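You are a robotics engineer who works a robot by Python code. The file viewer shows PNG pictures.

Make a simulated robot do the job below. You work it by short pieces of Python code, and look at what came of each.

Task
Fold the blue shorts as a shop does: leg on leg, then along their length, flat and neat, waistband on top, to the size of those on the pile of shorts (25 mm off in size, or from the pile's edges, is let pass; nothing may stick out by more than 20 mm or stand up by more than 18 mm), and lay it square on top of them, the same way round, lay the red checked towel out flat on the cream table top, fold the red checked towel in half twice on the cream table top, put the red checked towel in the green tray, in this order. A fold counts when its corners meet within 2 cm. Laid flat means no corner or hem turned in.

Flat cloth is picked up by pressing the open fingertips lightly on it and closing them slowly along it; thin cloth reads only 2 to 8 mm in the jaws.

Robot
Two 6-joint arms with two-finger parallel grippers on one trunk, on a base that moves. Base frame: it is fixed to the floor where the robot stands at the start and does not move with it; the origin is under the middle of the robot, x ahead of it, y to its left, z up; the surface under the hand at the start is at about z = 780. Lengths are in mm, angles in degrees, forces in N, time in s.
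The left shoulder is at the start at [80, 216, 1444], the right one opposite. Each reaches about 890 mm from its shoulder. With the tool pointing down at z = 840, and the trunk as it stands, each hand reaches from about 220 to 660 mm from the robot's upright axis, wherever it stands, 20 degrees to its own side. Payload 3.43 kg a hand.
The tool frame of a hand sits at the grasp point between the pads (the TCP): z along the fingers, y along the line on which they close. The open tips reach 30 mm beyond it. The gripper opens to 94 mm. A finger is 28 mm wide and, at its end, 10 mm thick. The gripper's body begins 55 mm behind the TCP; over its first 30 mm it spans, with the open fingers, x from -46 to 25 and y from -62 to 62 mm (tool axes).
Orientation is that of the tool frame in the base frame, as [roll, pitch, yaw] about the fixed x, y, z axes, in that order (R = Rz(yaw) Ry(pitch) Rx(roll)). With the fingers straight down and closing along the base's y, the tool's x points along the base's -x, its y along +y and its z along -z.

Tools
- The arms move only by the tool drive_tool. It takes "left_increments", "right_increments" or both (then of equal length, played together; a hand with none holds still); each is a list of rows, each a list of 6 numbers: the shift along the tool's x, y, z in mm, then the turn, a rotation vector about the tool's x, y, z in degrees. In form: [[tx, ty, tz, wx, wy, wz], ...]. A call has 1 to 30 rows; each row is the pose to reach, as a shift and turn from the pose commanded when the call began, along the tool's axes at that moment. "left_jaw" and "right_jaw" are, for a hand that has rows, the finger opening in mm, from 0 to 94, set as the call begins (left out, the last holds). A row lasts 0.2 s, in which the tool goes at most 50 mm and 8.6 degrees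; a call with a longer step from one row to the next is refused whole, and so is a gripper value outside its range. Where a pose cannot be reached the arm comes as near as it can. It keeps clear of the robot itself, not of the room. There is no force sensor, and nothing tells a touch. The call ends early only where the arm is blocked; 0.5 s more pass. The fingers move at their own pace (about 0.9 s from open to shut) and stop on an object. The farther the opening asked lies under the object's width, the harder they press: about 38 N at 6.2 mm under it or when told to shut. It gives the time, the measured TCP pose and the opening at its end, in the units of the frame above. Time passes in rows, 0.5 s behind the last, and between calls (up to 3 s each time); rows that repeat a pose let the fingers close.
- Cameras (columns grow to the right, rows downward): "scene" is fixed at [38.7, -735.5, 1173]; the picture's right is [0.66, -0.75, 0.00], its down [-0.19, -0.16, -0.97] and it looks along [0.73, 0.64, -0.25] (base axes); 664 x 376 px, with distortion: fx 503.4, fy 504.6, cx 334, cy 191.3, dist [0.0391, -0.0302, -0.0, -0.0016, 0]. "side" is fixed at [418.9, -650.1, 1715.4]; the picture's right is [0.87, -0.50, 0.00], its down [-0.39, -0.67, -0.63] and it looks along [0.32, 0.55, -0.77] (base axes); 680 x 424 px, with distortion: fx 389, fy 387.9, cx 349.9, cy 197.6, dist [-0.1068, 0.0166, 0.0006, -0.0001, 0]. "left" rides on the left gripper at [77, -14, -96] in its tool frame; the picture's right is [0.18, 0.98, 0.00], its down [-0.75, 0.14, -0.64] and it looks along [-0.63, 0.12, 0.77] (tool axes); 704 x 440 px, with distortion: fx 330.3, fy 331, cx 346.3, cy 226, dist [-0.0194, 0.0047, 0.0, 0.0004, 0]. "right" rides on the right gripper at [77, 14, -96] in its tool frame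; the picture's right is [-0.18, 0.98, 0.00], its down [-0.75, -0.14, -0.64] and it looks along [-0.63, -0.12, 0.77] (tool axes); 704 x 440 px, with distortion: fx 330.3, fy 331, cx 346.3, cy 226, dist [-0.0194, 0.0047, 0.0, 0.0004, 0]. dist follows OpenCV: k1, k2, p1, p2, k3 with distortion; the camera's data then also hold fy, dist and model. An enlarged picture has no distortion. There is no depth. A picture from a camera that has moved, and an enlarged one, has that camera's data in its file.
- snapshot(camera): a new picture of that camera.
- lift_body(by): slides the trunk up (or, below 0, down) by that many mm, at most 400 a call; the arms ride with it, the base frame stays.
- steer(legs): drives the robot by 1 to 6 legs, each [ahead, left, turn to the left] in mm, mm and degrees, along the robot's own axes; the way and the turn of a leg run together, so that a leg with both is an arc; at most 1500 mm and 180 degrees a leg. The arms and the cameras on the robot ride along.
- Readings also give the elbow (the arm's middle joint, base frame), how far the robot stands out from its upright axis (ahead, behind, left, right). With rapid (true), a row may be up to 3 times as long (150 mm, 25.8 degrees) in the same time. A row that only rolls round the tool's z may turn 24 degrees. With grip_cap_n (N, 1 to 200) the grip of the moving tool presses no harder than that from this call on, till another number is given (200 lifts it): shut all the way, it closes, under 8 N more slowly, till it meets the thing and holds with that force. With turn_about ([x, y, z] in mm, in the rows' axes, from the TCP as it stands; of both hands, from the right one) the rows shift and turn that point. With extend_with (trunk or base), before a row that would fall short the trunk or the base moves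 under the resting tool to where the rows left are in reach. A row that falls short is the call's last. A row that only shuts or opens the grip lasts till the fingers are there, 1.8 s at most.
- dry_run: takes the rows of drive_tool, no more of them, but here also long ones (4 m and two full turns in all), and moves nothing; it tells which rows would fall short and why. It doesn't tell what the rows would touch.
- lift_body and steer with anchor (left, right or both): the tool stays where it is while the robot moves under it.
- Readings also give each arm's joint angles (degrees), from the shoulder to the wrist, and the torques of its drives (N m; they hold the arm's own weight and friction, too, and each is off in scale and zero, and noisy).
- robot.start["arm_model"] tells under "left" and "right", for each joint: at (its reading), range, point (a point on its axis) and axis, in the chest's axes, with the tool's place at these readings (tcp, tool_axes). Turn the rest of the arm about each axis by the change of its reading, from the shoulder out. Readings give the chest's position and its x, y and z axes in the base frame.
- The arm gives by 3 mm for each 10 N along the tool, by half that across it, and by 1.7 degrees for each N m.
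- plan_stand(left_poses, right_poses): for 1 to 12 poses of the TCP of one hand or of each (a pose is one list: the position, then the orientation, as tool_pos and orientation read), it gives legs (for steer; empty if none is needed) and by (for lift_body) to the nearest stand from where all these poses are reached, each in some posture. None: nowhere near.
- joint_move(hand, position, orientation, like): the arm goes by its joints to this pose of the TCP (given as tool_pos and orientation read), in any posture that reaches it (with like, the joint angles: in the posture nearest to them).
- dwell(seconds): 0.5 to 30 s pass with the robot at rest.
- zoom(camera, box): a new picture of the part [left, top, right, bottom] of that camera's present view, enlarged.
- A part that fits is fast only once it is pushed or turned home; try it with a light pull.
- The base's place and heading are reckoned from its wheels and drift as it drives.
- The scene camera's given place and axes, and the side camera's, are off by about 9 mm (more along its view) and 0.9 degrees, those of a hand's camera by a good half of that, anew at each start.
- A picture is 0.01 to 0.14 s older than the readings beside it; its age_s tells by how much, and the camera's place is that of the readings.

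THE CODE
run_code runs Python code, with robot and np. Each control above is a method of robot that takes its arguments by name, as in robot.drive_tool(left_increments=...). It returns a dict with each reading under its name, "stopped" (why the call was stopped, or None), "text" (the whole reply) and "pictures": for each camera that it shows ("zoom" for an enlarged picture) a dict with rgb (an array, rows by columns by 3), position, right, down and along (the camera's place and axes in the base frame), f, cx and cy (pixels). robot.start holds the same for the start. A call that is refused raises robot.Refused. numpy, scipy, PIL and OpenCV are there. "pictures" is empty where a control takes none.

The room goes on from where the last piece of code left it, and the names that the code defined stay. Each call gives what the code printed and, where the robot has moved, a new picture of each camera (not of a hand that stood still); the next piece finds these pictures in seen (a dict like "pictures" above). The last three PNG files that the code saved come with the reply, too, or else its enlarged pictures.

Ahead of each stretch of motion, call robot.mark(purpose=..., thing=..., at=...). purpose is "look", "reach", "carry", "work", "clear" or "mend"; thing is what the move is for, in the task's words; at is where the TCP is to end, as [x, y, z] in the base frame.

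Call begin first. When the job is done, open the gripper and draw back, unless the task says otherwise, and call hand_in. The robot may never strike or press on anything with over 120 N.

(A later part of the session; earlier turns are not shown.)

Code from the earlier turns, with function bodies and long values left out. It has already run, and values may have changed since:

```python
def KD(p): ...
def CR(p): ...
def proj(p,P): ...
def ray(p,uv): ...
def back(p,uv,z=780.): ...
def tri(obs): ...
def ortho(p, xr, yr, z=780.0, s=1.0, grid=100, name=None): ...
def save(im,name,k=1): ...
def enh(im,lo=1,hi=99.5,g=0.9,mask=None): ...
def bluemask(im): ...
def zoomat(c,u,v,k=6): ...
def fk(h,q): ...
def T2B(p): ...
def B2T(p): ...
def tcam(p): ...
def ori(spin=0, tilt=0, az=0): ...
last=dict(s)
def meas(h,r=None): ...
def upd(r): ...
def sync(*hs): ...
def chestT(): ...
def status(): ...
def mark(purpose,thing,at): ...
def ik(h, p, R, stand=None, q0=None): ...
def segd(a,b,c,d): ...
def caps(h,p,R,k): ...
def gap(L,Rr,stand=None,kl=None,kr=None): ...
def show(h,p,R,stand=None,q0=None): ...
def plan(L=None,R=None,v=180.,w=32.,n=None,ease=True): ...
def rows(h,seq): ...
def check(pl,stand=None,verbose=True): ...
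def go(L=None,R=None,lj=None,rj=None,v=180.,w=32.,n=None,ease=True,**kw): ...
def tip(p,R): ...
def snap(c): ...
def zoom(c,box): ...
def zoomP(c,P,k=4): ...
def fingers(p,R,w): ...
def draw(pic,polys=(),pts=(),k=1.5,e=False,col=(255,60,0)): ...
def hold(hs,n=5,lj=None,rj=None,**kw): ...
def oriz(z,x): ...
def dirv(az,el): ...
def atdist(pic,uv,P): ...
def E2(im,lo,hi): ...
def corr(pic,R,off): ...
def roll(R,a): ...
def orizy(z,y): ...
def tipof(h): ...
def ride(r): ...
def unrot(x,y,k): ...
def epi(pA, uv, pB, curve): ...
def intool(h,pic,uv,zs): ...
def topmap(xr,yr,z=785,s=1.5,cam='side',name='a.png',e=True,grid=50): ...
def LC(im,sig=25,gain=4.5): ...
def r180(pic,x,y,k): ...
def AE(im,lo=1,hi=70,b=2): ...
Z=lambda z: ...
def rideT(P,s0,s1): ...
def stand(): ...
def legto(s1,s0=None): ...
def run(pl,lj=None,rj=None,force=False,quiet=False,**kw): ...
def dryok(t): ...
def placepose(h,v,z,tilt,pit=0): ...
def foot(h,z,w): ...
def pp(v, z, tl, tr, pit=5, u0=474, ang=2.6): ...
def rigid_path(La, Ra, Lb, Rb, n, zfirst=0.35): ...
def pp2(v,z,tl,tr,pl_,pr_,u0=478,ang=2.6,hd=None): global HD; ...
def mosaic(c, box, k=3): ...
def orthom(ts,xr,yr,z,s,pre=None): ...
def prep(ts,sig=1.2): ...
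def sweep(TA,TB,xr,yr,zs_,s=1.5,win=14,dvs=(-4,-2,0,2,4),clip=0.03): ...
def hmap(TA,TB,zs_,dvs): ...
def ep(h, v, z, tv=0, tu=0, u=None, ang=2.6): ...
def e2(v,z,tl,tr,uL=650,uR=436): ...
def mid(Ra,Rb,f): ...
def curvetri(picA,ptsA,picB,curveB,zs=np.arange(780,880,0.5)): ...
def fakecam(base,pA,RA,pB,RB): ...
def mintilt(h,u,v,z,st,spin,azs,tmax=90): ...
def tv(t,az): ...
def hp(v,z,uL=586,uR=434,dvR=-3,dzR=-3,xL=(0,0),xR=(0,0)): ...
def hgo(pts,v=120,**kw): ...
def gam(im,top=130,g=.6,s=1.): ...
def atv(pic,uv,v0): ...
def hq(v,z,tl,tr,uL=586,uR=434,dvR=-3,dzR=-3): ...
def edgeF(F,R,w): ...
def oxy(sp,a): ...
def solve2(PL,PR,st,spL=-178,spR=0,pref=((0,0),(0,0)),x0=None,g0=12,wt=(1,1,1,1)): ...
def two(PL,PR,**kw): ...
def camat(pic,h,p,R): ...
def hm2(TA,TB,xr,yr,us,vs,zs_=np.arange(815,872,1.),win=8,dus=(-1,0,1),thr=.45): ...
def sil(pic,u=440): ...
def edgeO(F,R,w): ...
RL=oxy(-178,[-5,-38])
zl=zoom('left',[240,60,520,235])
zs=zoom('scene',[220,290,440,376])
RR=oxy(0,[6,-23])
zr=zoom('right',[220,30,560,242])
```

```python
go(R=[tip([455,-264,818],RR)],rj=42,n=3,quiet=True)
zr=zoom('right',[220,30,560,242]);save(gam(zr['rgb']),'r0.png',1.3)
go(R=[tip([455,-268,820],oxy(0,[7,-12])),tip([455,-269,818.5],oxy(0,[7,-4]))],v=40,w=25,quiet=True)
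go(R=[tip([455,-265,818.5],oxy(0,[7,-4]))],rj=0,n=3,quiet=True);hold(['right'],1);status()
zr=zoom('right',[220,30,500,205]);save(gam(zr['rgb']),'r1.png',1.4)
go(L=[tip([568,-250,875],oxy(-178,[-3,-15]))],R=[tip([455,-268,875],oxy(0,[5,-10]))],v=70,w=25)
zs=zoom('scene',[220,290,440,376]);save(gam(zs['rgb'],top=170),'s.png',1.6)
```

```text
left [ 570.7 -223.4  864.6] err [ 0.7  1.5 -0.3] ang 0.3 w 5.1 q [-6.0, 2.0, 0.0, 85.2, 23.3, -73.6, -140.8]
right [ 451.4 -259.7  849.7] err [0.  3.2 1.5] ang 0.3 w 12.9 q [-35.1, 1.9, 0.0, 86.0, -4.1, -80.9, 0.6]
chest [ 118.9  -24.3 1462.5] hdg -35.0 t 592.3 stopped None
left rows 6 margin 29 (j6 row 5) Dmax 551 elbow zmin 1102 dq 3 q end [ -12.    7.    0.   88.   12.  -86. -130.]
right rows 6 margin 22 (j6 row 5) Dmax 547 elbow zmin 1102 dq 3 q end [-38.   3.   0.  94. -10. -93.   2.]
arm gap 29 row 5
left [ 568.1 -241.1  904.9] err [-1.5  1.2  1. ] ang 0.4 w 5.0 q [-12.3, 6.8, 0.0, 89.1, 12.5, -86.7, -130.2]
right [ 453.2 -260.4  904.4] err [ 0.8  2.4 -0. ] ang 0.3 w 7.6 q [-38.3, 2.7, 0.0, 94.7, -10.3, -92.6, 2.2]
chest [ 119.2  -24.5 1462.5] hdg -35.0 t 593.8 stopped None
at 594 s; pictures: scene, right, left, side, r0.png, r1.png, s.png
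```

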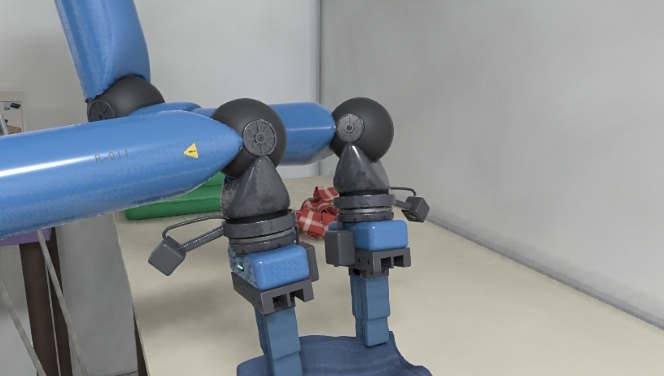

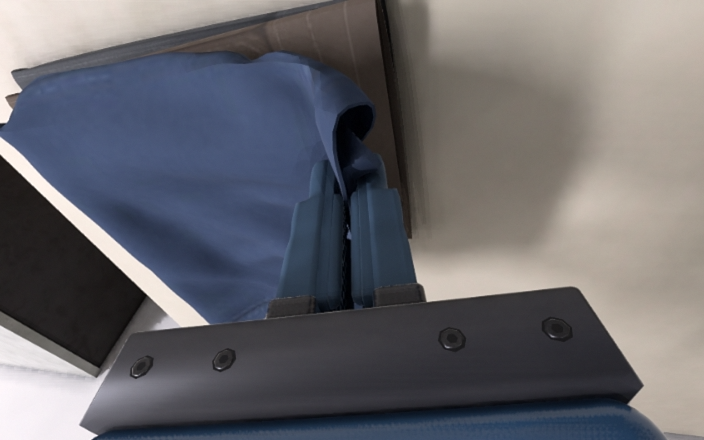

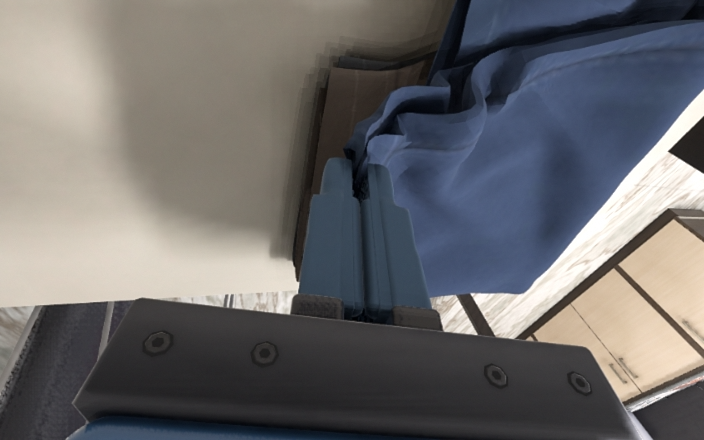

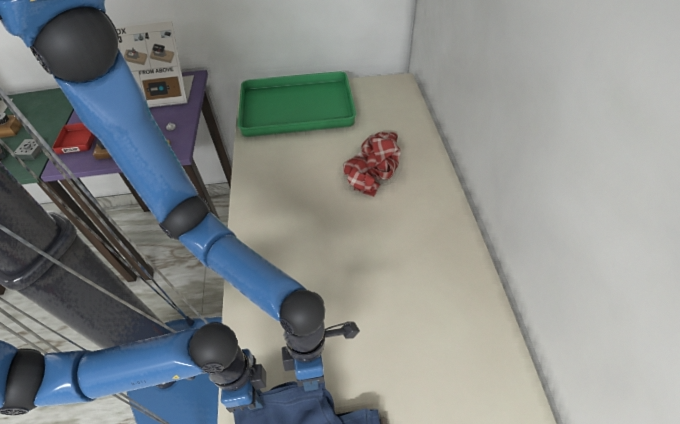

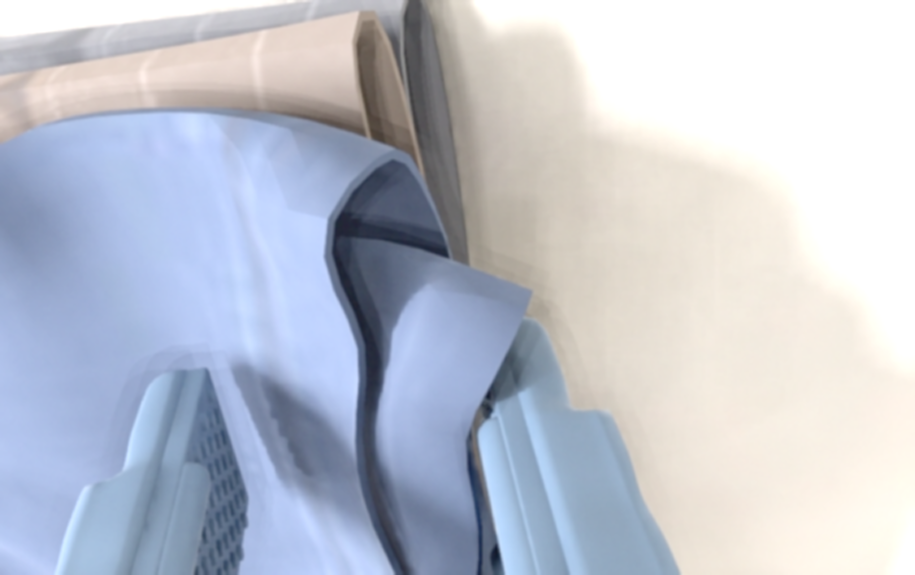

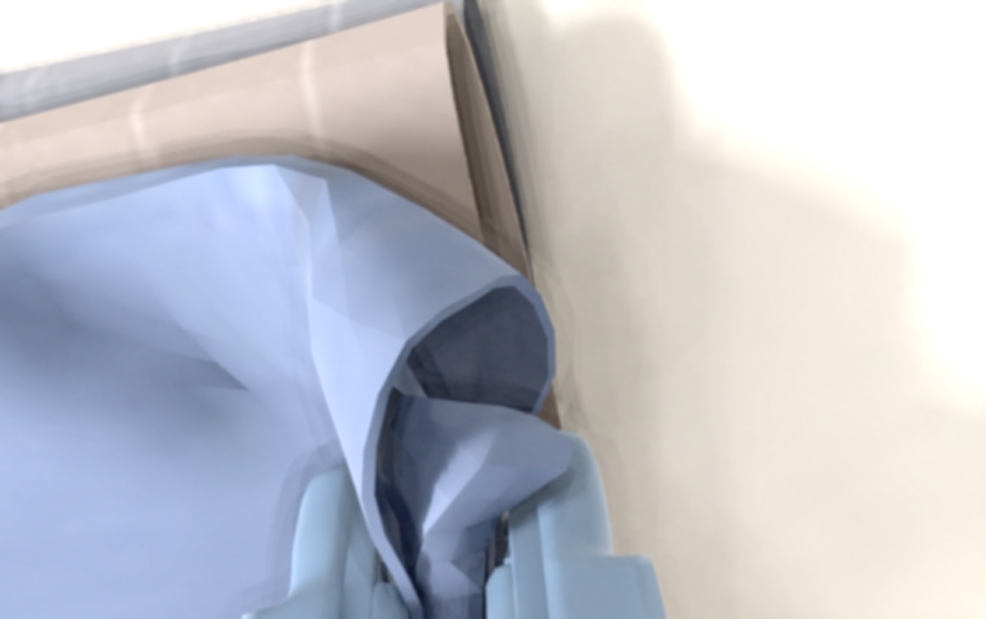

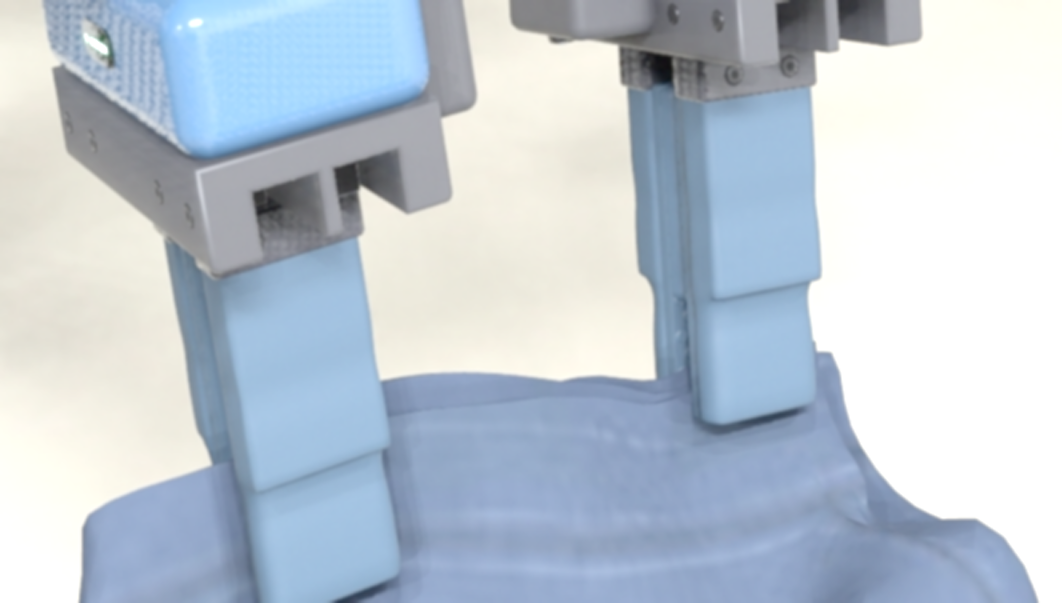

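```python
mark('mend','blue shorts',[577,-560,1110])
W_=[two((572,-280,935),(455,-296,920),pref=((0,-10),(0,-8))),two((575,-325,995),(455,-336,975),pref=((0,-5),(0,-5)))]
go(L=[a for a,b in W_],R=[b for a,b in W_],v=110,w=20)
ride(robot.steer(legs=[legto((122,-222,1462,-35))]));sync()
ride(robot.lift_body(by=36));sync()
W_=[two((577,-560,1078),(456,-566,1058))]
go(L=[a for a,b in W_],R=[b for a,b in W_],v=90,w=20)
topmap((400,800),(-400,-200),818,3,name='t.png',grid=25)
pl_=snap('left');pr_=snap('right')
save(gam(pl_['rgb']),'l.png',2);save(gam(pr_['rgb']),'r.png',2)
```

```text
(572, -280, 935) (455, -296, 920) [ -1. -11.   1.  -7.] 0.0 12
(575, -325, 995) (455, -336, 975) [-0. -5.  5. -6.] 0.3 17
left rows 8 margin 8 (j6 row 7) Dmax 543 elbow zmin 1109 dq 3 q end [ -22.   24.    0.   88.    3. -107. -120.]
right rows 8 margin 6 (j6 row 7) Dmax 514 elbow zmin 1103 dq 4 q end [ -25.    6.    0.  109.   -6. -109.  -12.]
arm gap 13 row 3
left [ 572.5 -322.3 1028.4] err [-2.5  0.1  3.5] ang 0.4 w 4.7 q [-22.1, 23.9, 0.0, 88.2, 3.2, -108.1, -119.7]
right [ 453.3 -331.3 1006.4] err [0.9 1.4 1.7] ang 0.3 w 7.6 q [-25.9, 6.2, 0.0, 109.3, -6.0, -109.2, -11.4]
chest [ 119.2  -25.  1462.5] hdg -35.0 t 598.1 stopped None
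(577, -560, 1078) (456, -566, 1058) [ 4. -7. 14. -5.] 3.0 45
left rows 5 margin 6 (j6 row 4) Dmax 540 elbow zmin 1183 dq 1 q end [ -25.   29.    0.   89.    0. -109. -118.]
right rows 5 margin 5 (j6 row 0) Dmax 448 elbow zmin 1139 dq 3 q end [ -18.    5.    0.  119.   -0. -109.  -17.]
arm gap 18 row 0
left [ 573.6 -555.5 1109. ] err [-1.2  0.7  1.3] ang 0.7 w 4.7 q [-24.9, 28.7, 0.0, 89.4, 0.9, -109.8, -117.8]
right [ 450.2 -563.5 1087. ] err [ 1.4  0.  -0. ] ang 0.2 w 7.6 q [-18.4, 5.4, 0.0, 118.8, -0.4, -109.2, -17.1]
chest [ 120.7 -221.7 1496.2] hdg -35.1 t 604.1 stopped None
at 604 s; pictures: scene, right, left, side, t.png, l.png, r.png
```

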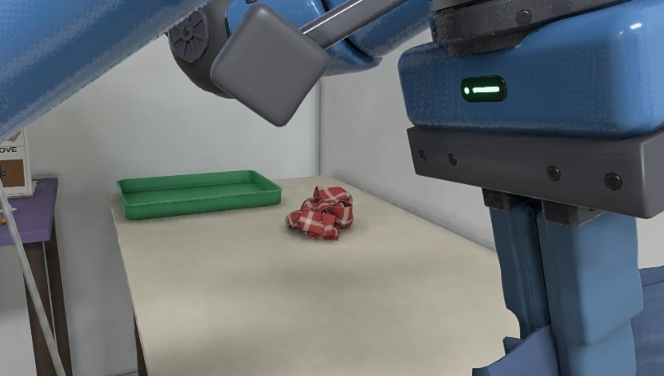

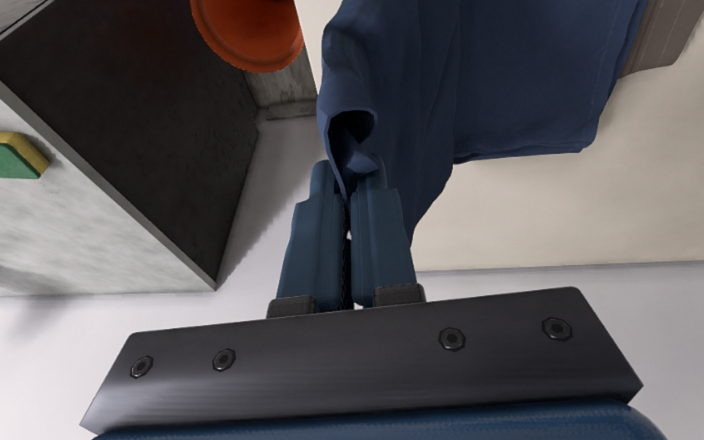

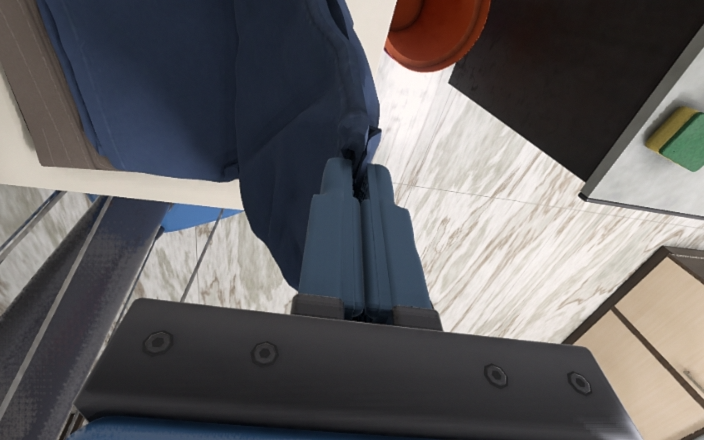

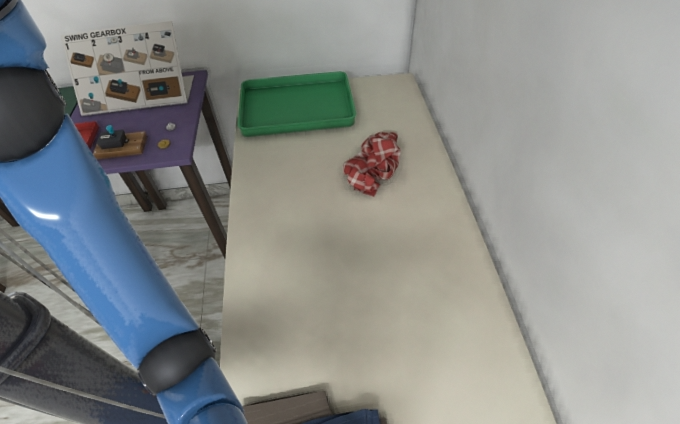

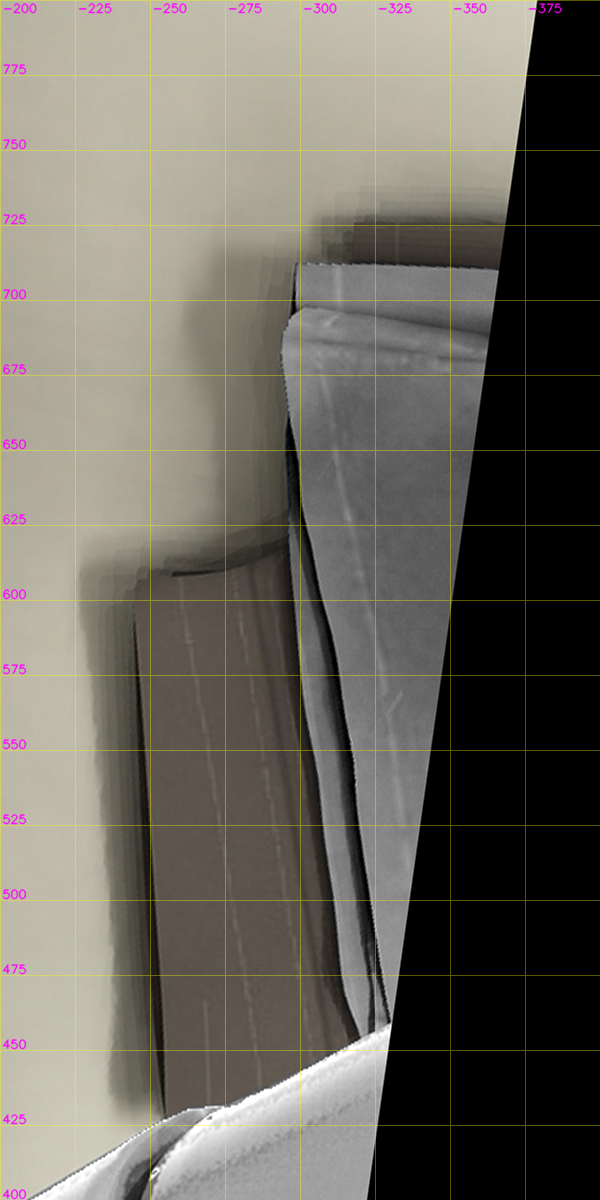

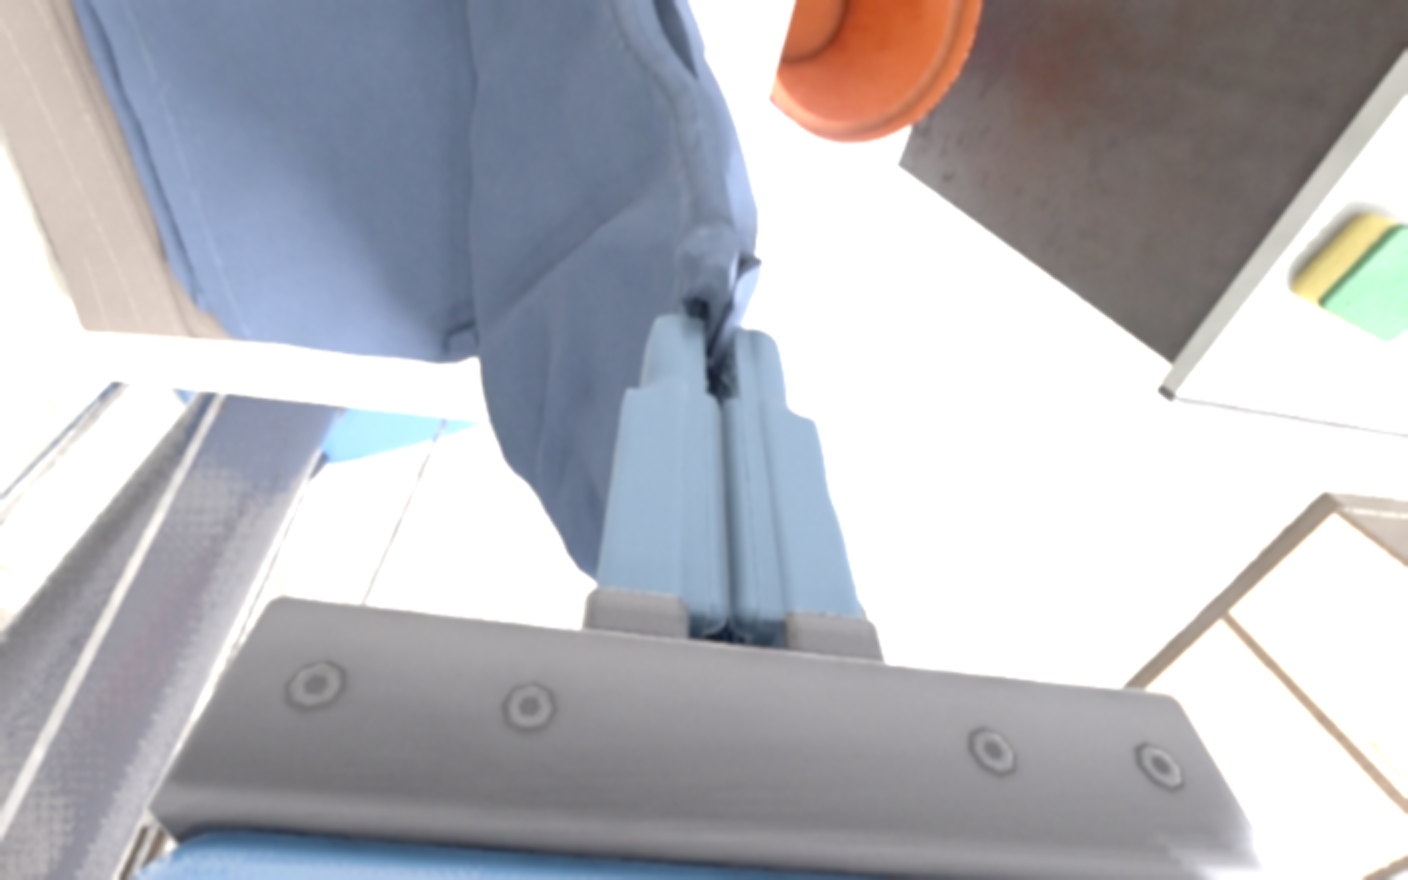

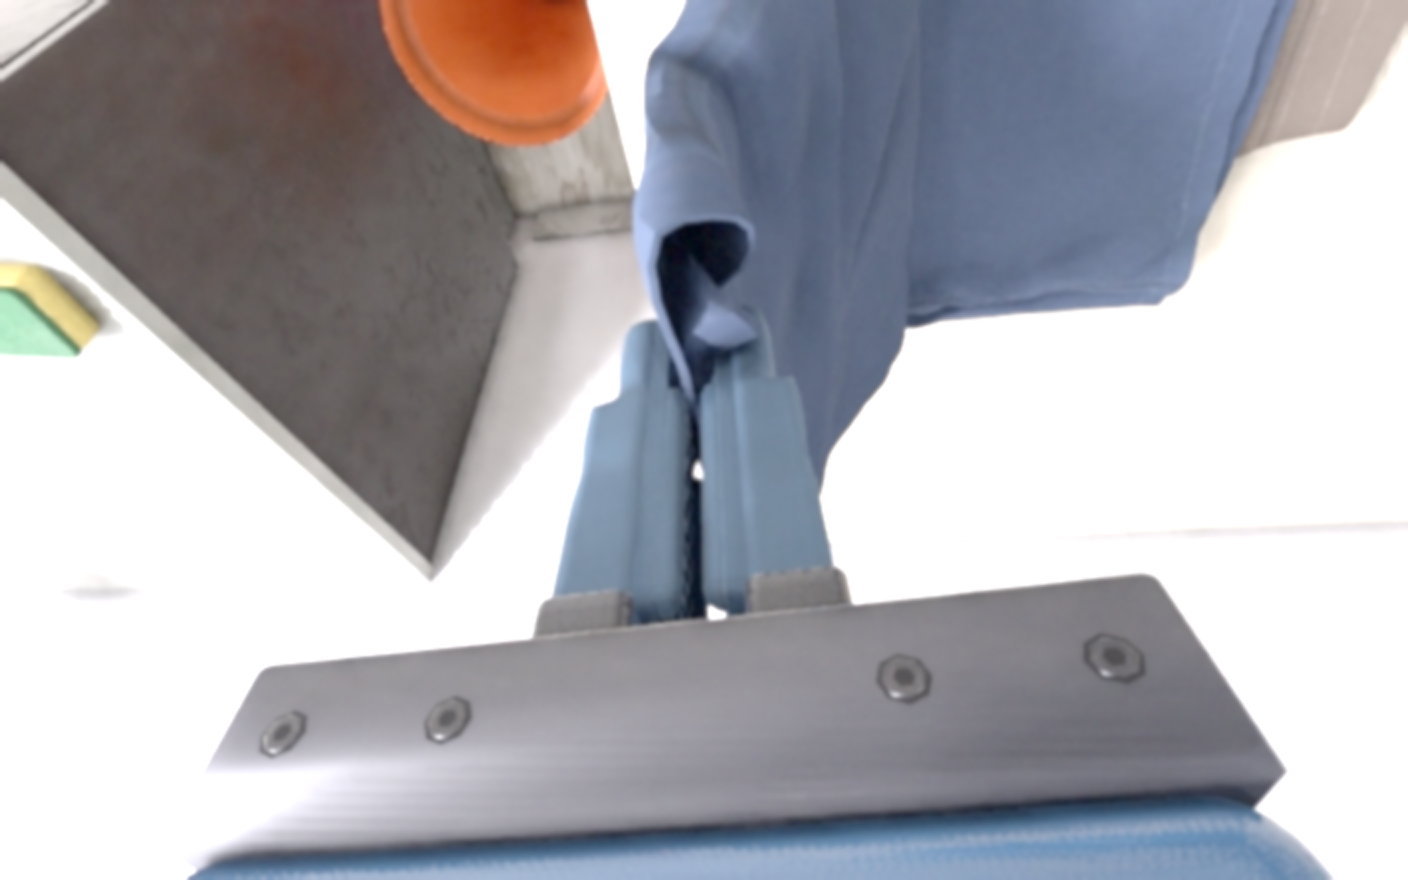

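```python
W_=[two((578,-600,1098),(456,-600,1074))]
go(L=[a for a,b in W_],R=[b for a,b in W_],v=60,w=20)
topmap((400,800),(-400,-200),818,3,name='t.png',grid=25)
pl_=snap('left');pr_=snap('right')
save(gam(zoom('left',[0,0,420,262])['rgb']),'l.png',1.7);save(gam(zoom('right',[280,0,704,262])['rgb']),'r.png',1.7)
```

```text
(578, -600, 1098) (456, -600, 1074) [ 4. -5. 16. -5.] 3.4 50
left rows 5 margin 6 (j6 row 1) Dmax 573 elbow zmin 1200 dq 3 q end [ -27.   37.    0.   79.   -1. -109. -116.]
right rows 5 margin 6 (j6 row 1) Dmax 410 elbow zmin 1139 dq 1 q end [ -13.    6.    0.  120.    1. -109.  -22.]
arm gap 45 row 0
left [ 574.9 -595.8 1129.5] err [-1.3  1.4  1.7] ang 0.8 w 4.7 q [-27.3, 36.5, 0.0, 79.5, 0.0, -109.9, -116.0]
right [ 449.2 -599.2 1103.7] err [ 1.6 -2.   1. ] ang 0.4 w 7.6 q [-12.9, 6.8, 0.0, 119.7, 1.5, -109.3, -22.0]
chest [ 120.6 -221.8 1496.2] hdg -35.1 t 605.8 stopped None
at 606 s; pictures: scene, right, left, side, t.png, l.png, r.png
```

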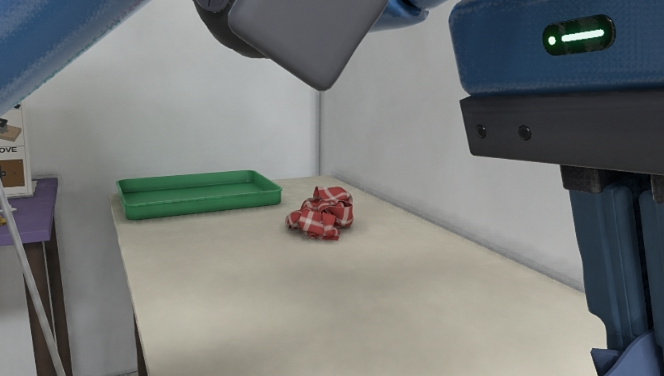

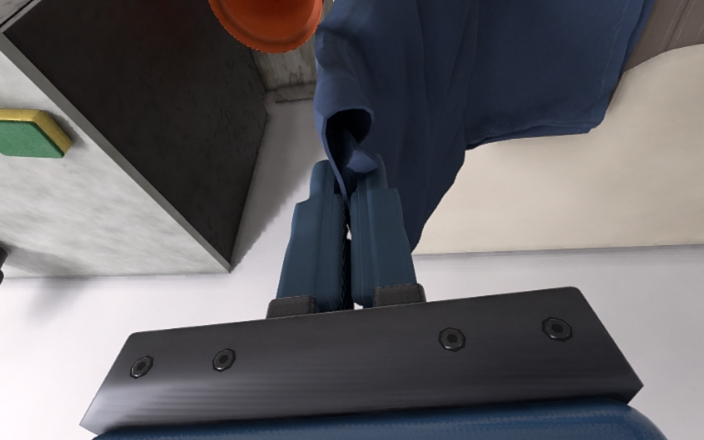

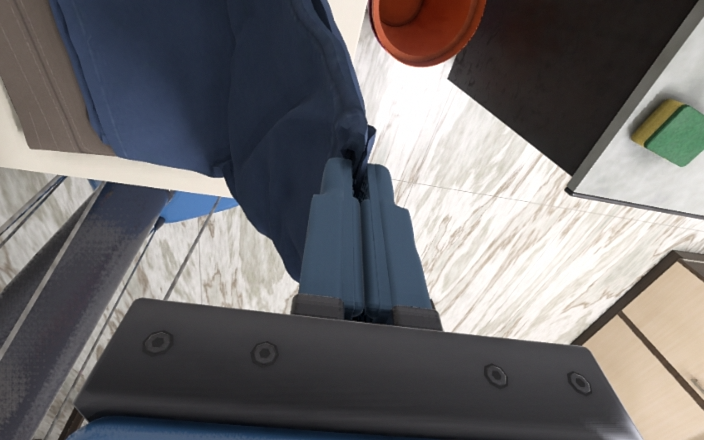

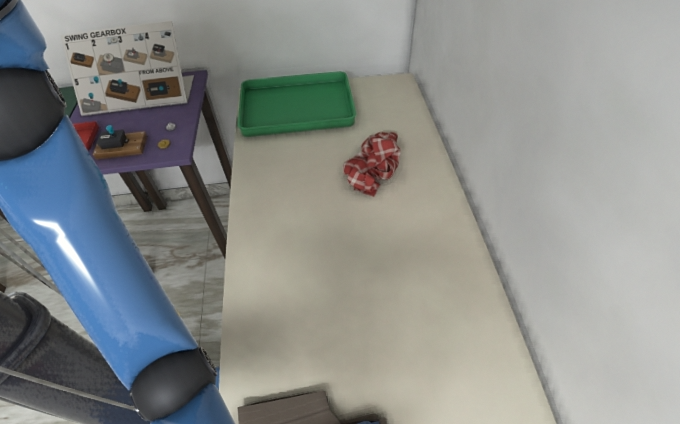

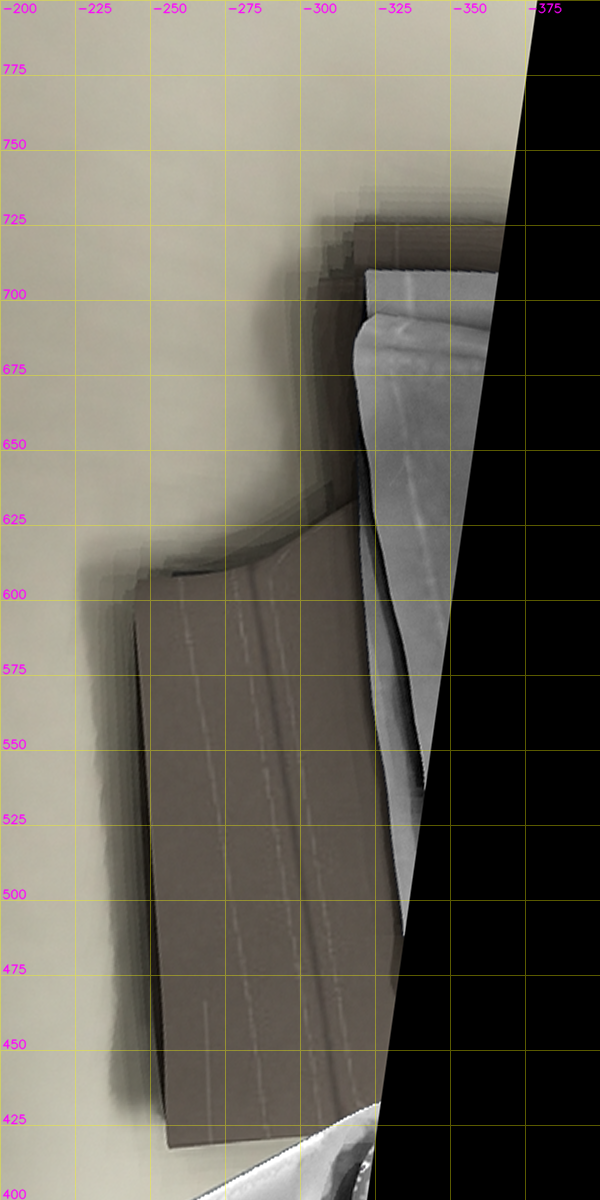

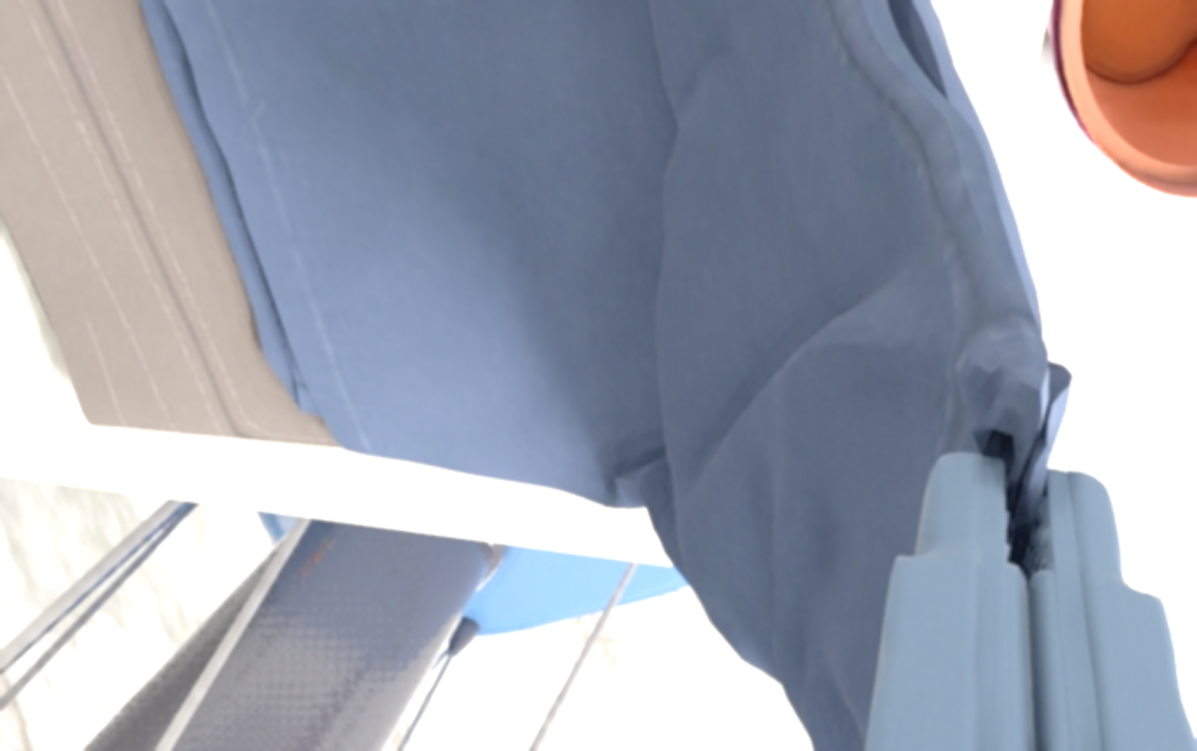

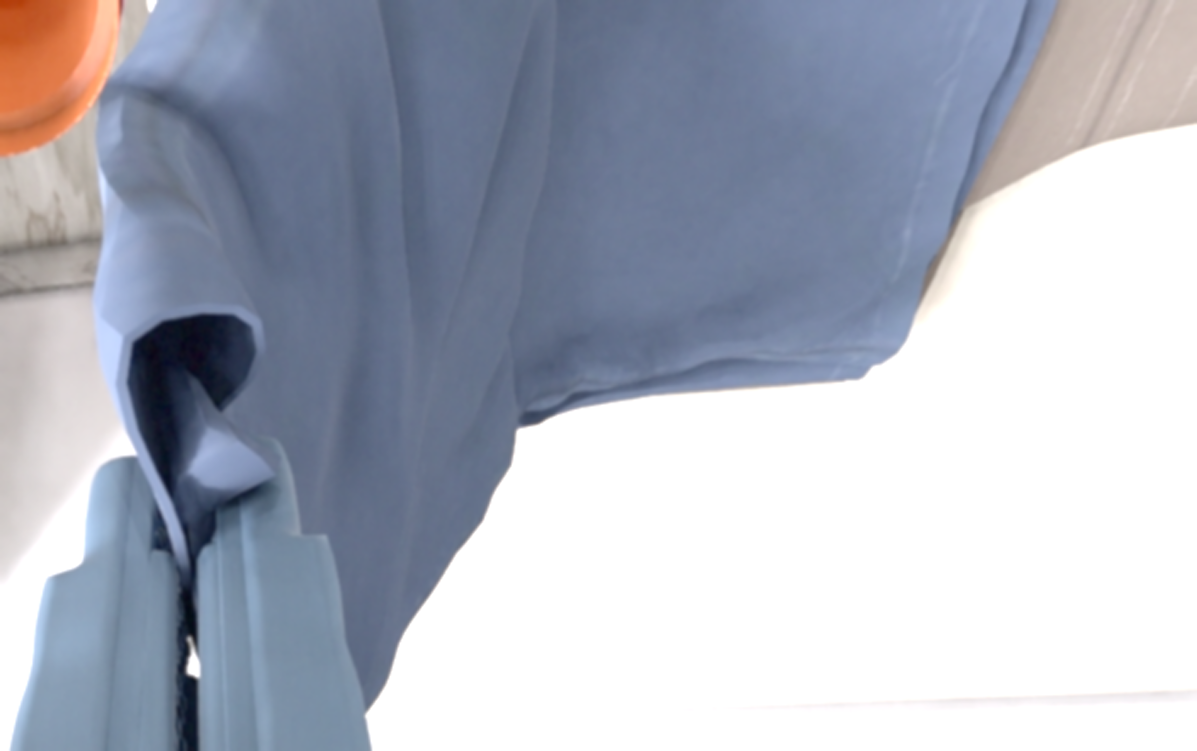

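```python
WP=[((578,-598,1098),(456,-600,1074)),((578,-500,1150),(456,-510,1128)),((578,-412,1198),(456,-428,1177)),((578,-525,1030),(456,-533,1008))]
for st in ((120,-222,1500,-35),(40,-222,1500,-30),(0,-200,1500,-35),(20,-150,1500,-40),(40,-200,1500,-45),(-20,-220,1500,-25)):
    print(st)
    for PL,PR in WP:
        x,c,kl,kr,g=solve2(PL,PR,st,wt=(2,.3,2,.3),x0=[3,-10,10,-10.]);print('  ',np.round(x),round(c,1),'L',np.round(kl['q']),round(kl['D']),'R',np.round(kr['q']),round(kr['D']),round(g))
```

```text
(120, -222, 1500, -35)
   [  0.  -6.  10. -19.] 3.2 L [ -26.   37.    0.   78.    3. -109. -116.] 576 R [ -22.    7.    0.  117.  -17. -109.  -20.] 419 12
   [  2. -29.  19. -34.] 13.6 L [ -14.   17.    0.  117.   18. -109. -120.] 420 R [ -46.    3.    0.  126.  -39. -109.   -9.] 378 39
   [  4. -42.  34.  -5.] 29.3 L [   2.    6.    0.  136.   34. -109. -124.] 328 R [ -42.    1.    0.  142.   -9. -110.    2.] 295 89
   [-0. -2.  4. -5.] 0.5 L [ -23.   26.    0.   84.    1. -108. -120.] 557 R [ -25.    7.    0.  108.   -4. -109.  -12.] 462 13
(40, -222, 1500, -30)
   [ -1.  -5.   9. -14.] 2.4 L [ -24.   50.    0.   52.    4.  -99. -123.] 643 R [ -17.   17.    0.  105.  -12. -109.  -18.] 473 12
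   [  2. -23.  18. -30.] 10.7 L [ -14.   30.    0.   98.   15. -109. -127.] 504 R [ -38.   13.    0.  115.  -35. -109.   -9.] 431 13
   [  3. -40.  32.  -4.] 25.8 L [   2.   19.    0.  118.   35. -109. -130.] 414 R [ -36.   11.    0.  130.   -8. -110.    2.] 355 88
   [-1. -4.  1. -1.] 0.1 L [ -20.   37.    0.   66.    3.  -99. -127.] 612 R [ -20.   18.    0.   93.   -0. -109.  -10.] 524 12
(0, -200, 1500, -35)
   [-1. -3.  5. -5.] 0.5 L [ -18.   59.    0.   36.    3.  -93. -125.] 670 R [ -17.   31.    0.   84.   -3. -109.  -19.] 555 12
   [  0. -20.  13. -24.] 6.7 L [  -7.   35.    0.   89.   16. -109. -129.] 538 R [ -36.   24.    0.  101.  -26. -109.  -11.] 490 12
   [  7. -35.  28.  -5.] 20.8 L [   5.   23.    0.  115.   28. -109. -132.] 432 R [ -37.   21.    0.  117.   -6. -109.   -2.] 421 72
   [-1. -2.  0.  3.] 0.0 L [ -14.   43.    0.   55.    2.  -96. -129.] 639 R [ -22.   29.    0.   74.    3. -104.  -13.] 587 12
(20, -150, 1500, -40)
   [ 0. -5.  1. -1.] 0.1 L [ -17.   59.    0.   36.    2.  -90. -121.] 670 R [ -16.   37.    0.   73.   -1. -109.  -24.] 591 12
   [  0. -18.  11. -23.] 4.9 L [  -8.   36.    0.   87.   13. -109. -125.] 544 R [ -34.   26.    0.   99.  -23. -109.  -17.] 501 12
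   [  3. -36.  27.  -6.] 19.6 L [   6.   23.    0.  114.   29. -109. -127.] 434 R [ -35.   21.    0.  116.   -4. -110.   -7.] 424 79
   [-0. -2.  0.  2.] 0.0 L [ -13.   45.    0.   51.    1.  -95. -125.] 646 R [ -21.   32.    0.   71.    2. -102.  -18.] 599 12
(40, -200, 1500, -45)
   [-1. -5.  4. -5.] 0.5 L [ -10.   42.    0.   69.    4. -107. -122.] 603 R [ -26.   32.    0.   83.   -4. -109.  -20.] 560 12
   [  3. -28.  11. -28.] 7.4 L [   3.   21.    0.  110.   19. -109. -126.] 452 R [ -46.   24.    0.   99.  -30. -109.  -13.] 499 13
   [  4. -43.  27. -14.] 21.2 L [  20.   12.    0.  127.   38. -109. -130.] 371 R [ -50.   21.    0.  116.  -17. -110.   -4.] 426 74
   [-0. -3.  0.  2.] 0.0 L [  -6.   30.    0.   78.    2. -105. -126.] 576 R [ -30.   29.    0.   74.    2. -104.  -14.] 587 12
(-20, -220, 1500, -25)
   [  2. -13.   9.  -4.] 2.3 L [ -24.   58.    0.   36.    7.  -83. -129.] 670 R [  -9.   24.    0.   95.   -1. -109.  -17.] 517 35
   [ -1. -10.  18. -19.] 8.1 L [ -17.   47.    0.   68.    9. -109. -132.] 606 R [ -27.   19.    0.  110.  -21. -109.   -8.] 454 12
   [  4. -34.  30.  -4.] 21.6 L [  -3.   31.    0.  102.   29. -109. -135.] 489 R [ -31.   17.    0.  121.   -7. -110.    1.] 399 78
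   [-0. -4.  0.  2.] 0.1 L [ -21.   53.    0.   36.    3.  -86. -132.] 670 R [ -14.   25.    0.   81.    2. -107.  -10.] 565 12
at 606 s; pictures: none, as the robot has not moved
```

```python
WP=[((578,-412,1195),(456,-426,1174)),((578,-470,1130),(456,-480,1108)),((578,-520,1040),(456,-528,1018))]
for st in ((-30,30,1505,-45),(-60,-40,1505,-40),(-80,-100,1505,-38),(-60,-90,1505,-45),(-100,-160,1505,-35)):
    print(st)
    for PL,PR in WP:
        x,c,kl,kr,g=solve2(PL,PR,st,wt=(2,.3,2,.3),x0=[3,-10,10,-10.]);print('  ',np.round(x),round(c,1),'L',np.round(kl['q']),round(kl['D']),'R',np.round(kr['q']),round(kr['D']),round(g))
print([l for l in last['text'].split('\n') if 'stands out' in l or 'behind' in l])
```

```text
(-30, 30, 1505, -45)
   [-1. -4.  4. -6.] 0.5 L [  -7.   64.    0.   41.    3. -102. -125.] 663 R [ -24.   51.    0.   64.   -4. -109.  -23.] 617 12
   [  3. -18.   2.   2.] 1.2 L [  -8.   60.    0.   36.    9.  -80. -125.] 670 R [-17.  59.   0.  36.   3. -94. -28.] 670 34
   [ 13. -44.   8. -18.] 11.4 L [  -9.   47.    0.   35.   22.  -40. -136.] 671 R [-18.  50.   0.  36. -13. -70. -24.] 670 26
(-60, -40, 1505, -40)
   [ -1.  -8.   9. -11.] 2.2 L [  -6.   57.    0.   56.    7. -107. -130.] 636 R [ -28.   44.    0.   76.  -10. -109.  -17.] 581 12
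   [  2. -13.  -0.   0.] 0.6 L [  -9.   61.    0.   36.    7.  -86. -129.] 670 R [ -19.   54.    0.   46.    0. -100.  -21.] 655 25
   [  9. -36.   5. -10.] 6.2 L [  -8.   49.    0.   36.   21.  -52. -138.] 670 R [-18.  51.   0.  36.  -7. -78. -21.] 670 28
(-80, -100, 1505, -38)
   [  0. -16.   9. -15.] 3.1 L [  -1.   49.    0.   72.   13. -109. -134.] 595 R [ -33.   44.    0.   76.  -15. -109.  -11.] 582 12
   [ 1. -6.  0.  1.] 0.1 L [  -7.   61.    0.   36.    4.  -92. -132.] 670 R [ -23.   52.    0.   50.    1. -102.  -15.] 649 12
   [  6. -26.   3.  -6.] 3.1 L [  -7.   51.    0.   36.   16.  -64. -137.] 670 R [-21.  51.   0.  36.  -5. -82. -17.] 670 30
(-60, -90, 1505, -45)
   [  2. -25.   4. -16.] 3.1 L [   8.   38.    0.   89.   19. -109. -131.] 537 R [ -39.   49.    0.   67.  -16. -109.  -12.] 609 16
   [-0. -3.  0.  3.] 0.1 L [  -2.   55.    0.   49.    2. -102. -130.] 650 R [-27.  56.   0.  42.   3. -99. -17.] 661 12
   [  3. -15.   6. -10.] 1.7 L [  -3.   52.    0.   36.    8.  -75. -131.] 670 R [-27.  51.   0.  36.  -8. -78. -17.] 670 19
(-100, -160, 1505, -35)
   [  1. -21.   9. -16.] 4.0 L [   3.   45.    0.   78.   18. -109. -138.] 575 R [ -37.   45.    0.   74.  -17. -109.   -5.] 588 12
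   [-1. -4.  1.  4.] 0.1 L [  -6.   60.    0.   39.    3.  -97. -137.] 666 R [ -25.   51.    0.   53.    4. -103.  -10.] 643 12
   [  5. -20.   2.  -3.] 1.8 L [  -6.   52.    0.   36.   13.  -71. -139.] 670 R [-23.  51.   0.  36.  -2. -84. -12.] 670 29
['stands out: [653.0, 395.0, 329.0, 337.0]']
at 606 s; pictures: none, as the robot has not moved
```

```python
mark('mend','blue shorts',[578,-412,1225])
ride(robot.steer(legs=[legto((121,-112,1497,-35))]));sync()
r=robot.steer(legs=[legto((-35,-62,1497,-42))],anchor='both');upd(r);sync();status();print(r['stopped'],tipof('left'),tipof('right'))
topmap((400,800),(-400,-200),818,3,name='t.png',grid=25)
```

```text
left [ 572.2 -490.7 1127.3] err [0. 0. 0.] ang 0.0 w 4.7 q [-10.3, 57.5, 0.0, 39.4, 1.3, -90.8, -125.7]
right [ 450.4 -492.5 1103.7] err [0. 0. 0.] ang 0.0 w 7.6 q [-21.4, 34.7, 0.0, 76.5, 0.7, -93.7, -20.6]
chest [ -33.6  -65.6 1495.5] hdg -42.3 t 612.4 stopped None
None [ 573.5 -493.6 1097.5] [ 459.  -495.4 1075.1]
at 613 s; pictures: scene, right, left, side, t.png
```

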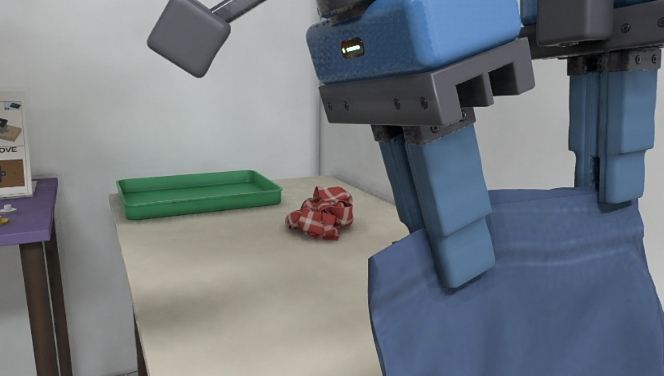

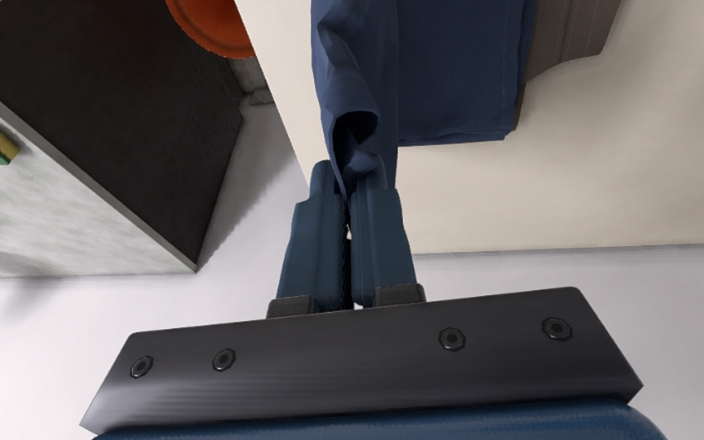

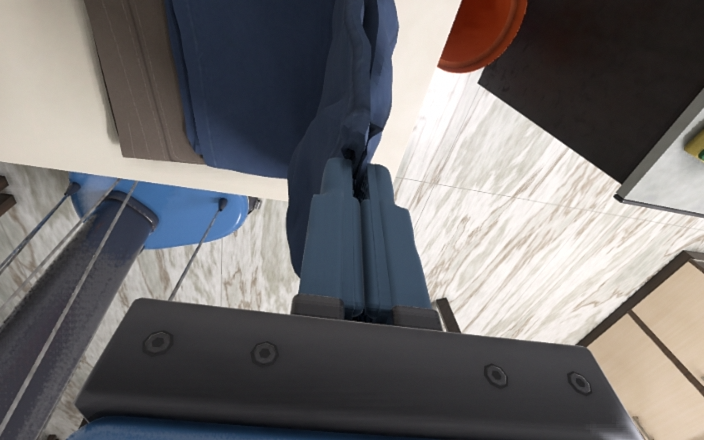

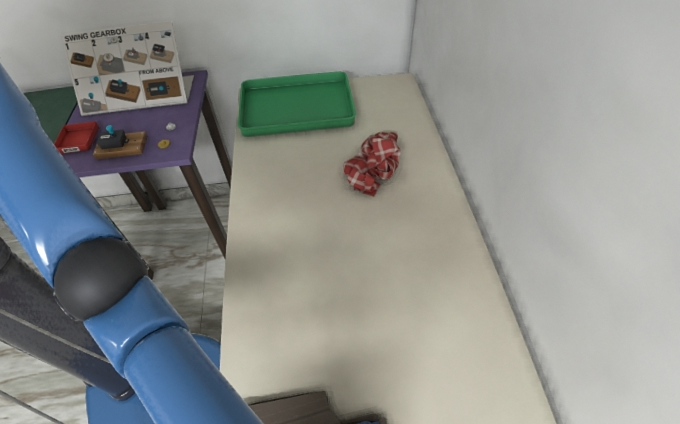

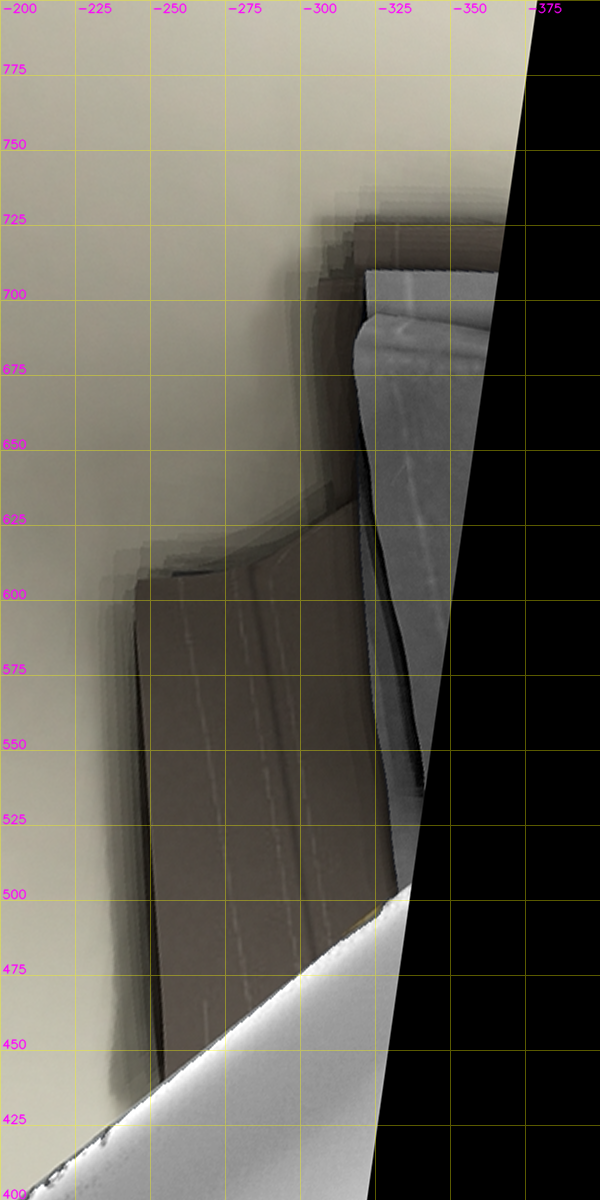

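```python
kw=dict(wt=(2,.3,2,.3),x0=[3,-10,10,-10.])
W_=[two((577,-450,1150),(456,-458,1128),**kw),two((578,-400,1205),(456,-412,1183),**kw)]
go(L=[a for a,b in W_],R=[b for a,b in W_],v=90,w=20)
topmap((400,800),(-400,-200),818,3,name='t.png',grid=25)
save(gam(zoom('left',[100,0,520,262])['rgb']),'l.png',1.7);save(gam(zoom('right',[230,0,650,262])['rgb']),'r.png',1.7)
```

```text
(577, -450, 1150) (456, -458, 1128) [-1. -8.  5. -7.] 0.9 12
(578, -400, 1205) (456, -412, 1183) [  1. -29.  10. -29.] 7.4 13
left rows 11 margin 5 (j6 row 7) Dmax 659 elbow zmin 1235 dq 6 q end [   3.   38.    0.   92.   23. -109. -127.]
right rows 11 margin 5 (j6 row 6) Dmax 590 elbow zmin 1224 dq 4 q end [ -40.   38.    0.   87.  -31. -109.  -16.]
arm gap 12 row 4
left [ 575.8 -386.8 1231.8] err [-1.9 -1.2  0.5] ang 0.7 w 4.7 q [3.1, 38.8, 0.0, 91.3, 23.1, -109.7, -127.2]
right [ 452.8 -395.5 1208.7] err [2.  1.9 0. ] ang 0.3 w 7.6 q [-40.3, 38.3, 0.0, 86.5, -30.6, -109.3, -16.5]
chest [ -33.9  -65.6 1495.5] hdg -42.3 t 615.8 stopped None
at 616 s; pictures: scene, right, left, side, t.png, l.png, r.png
```

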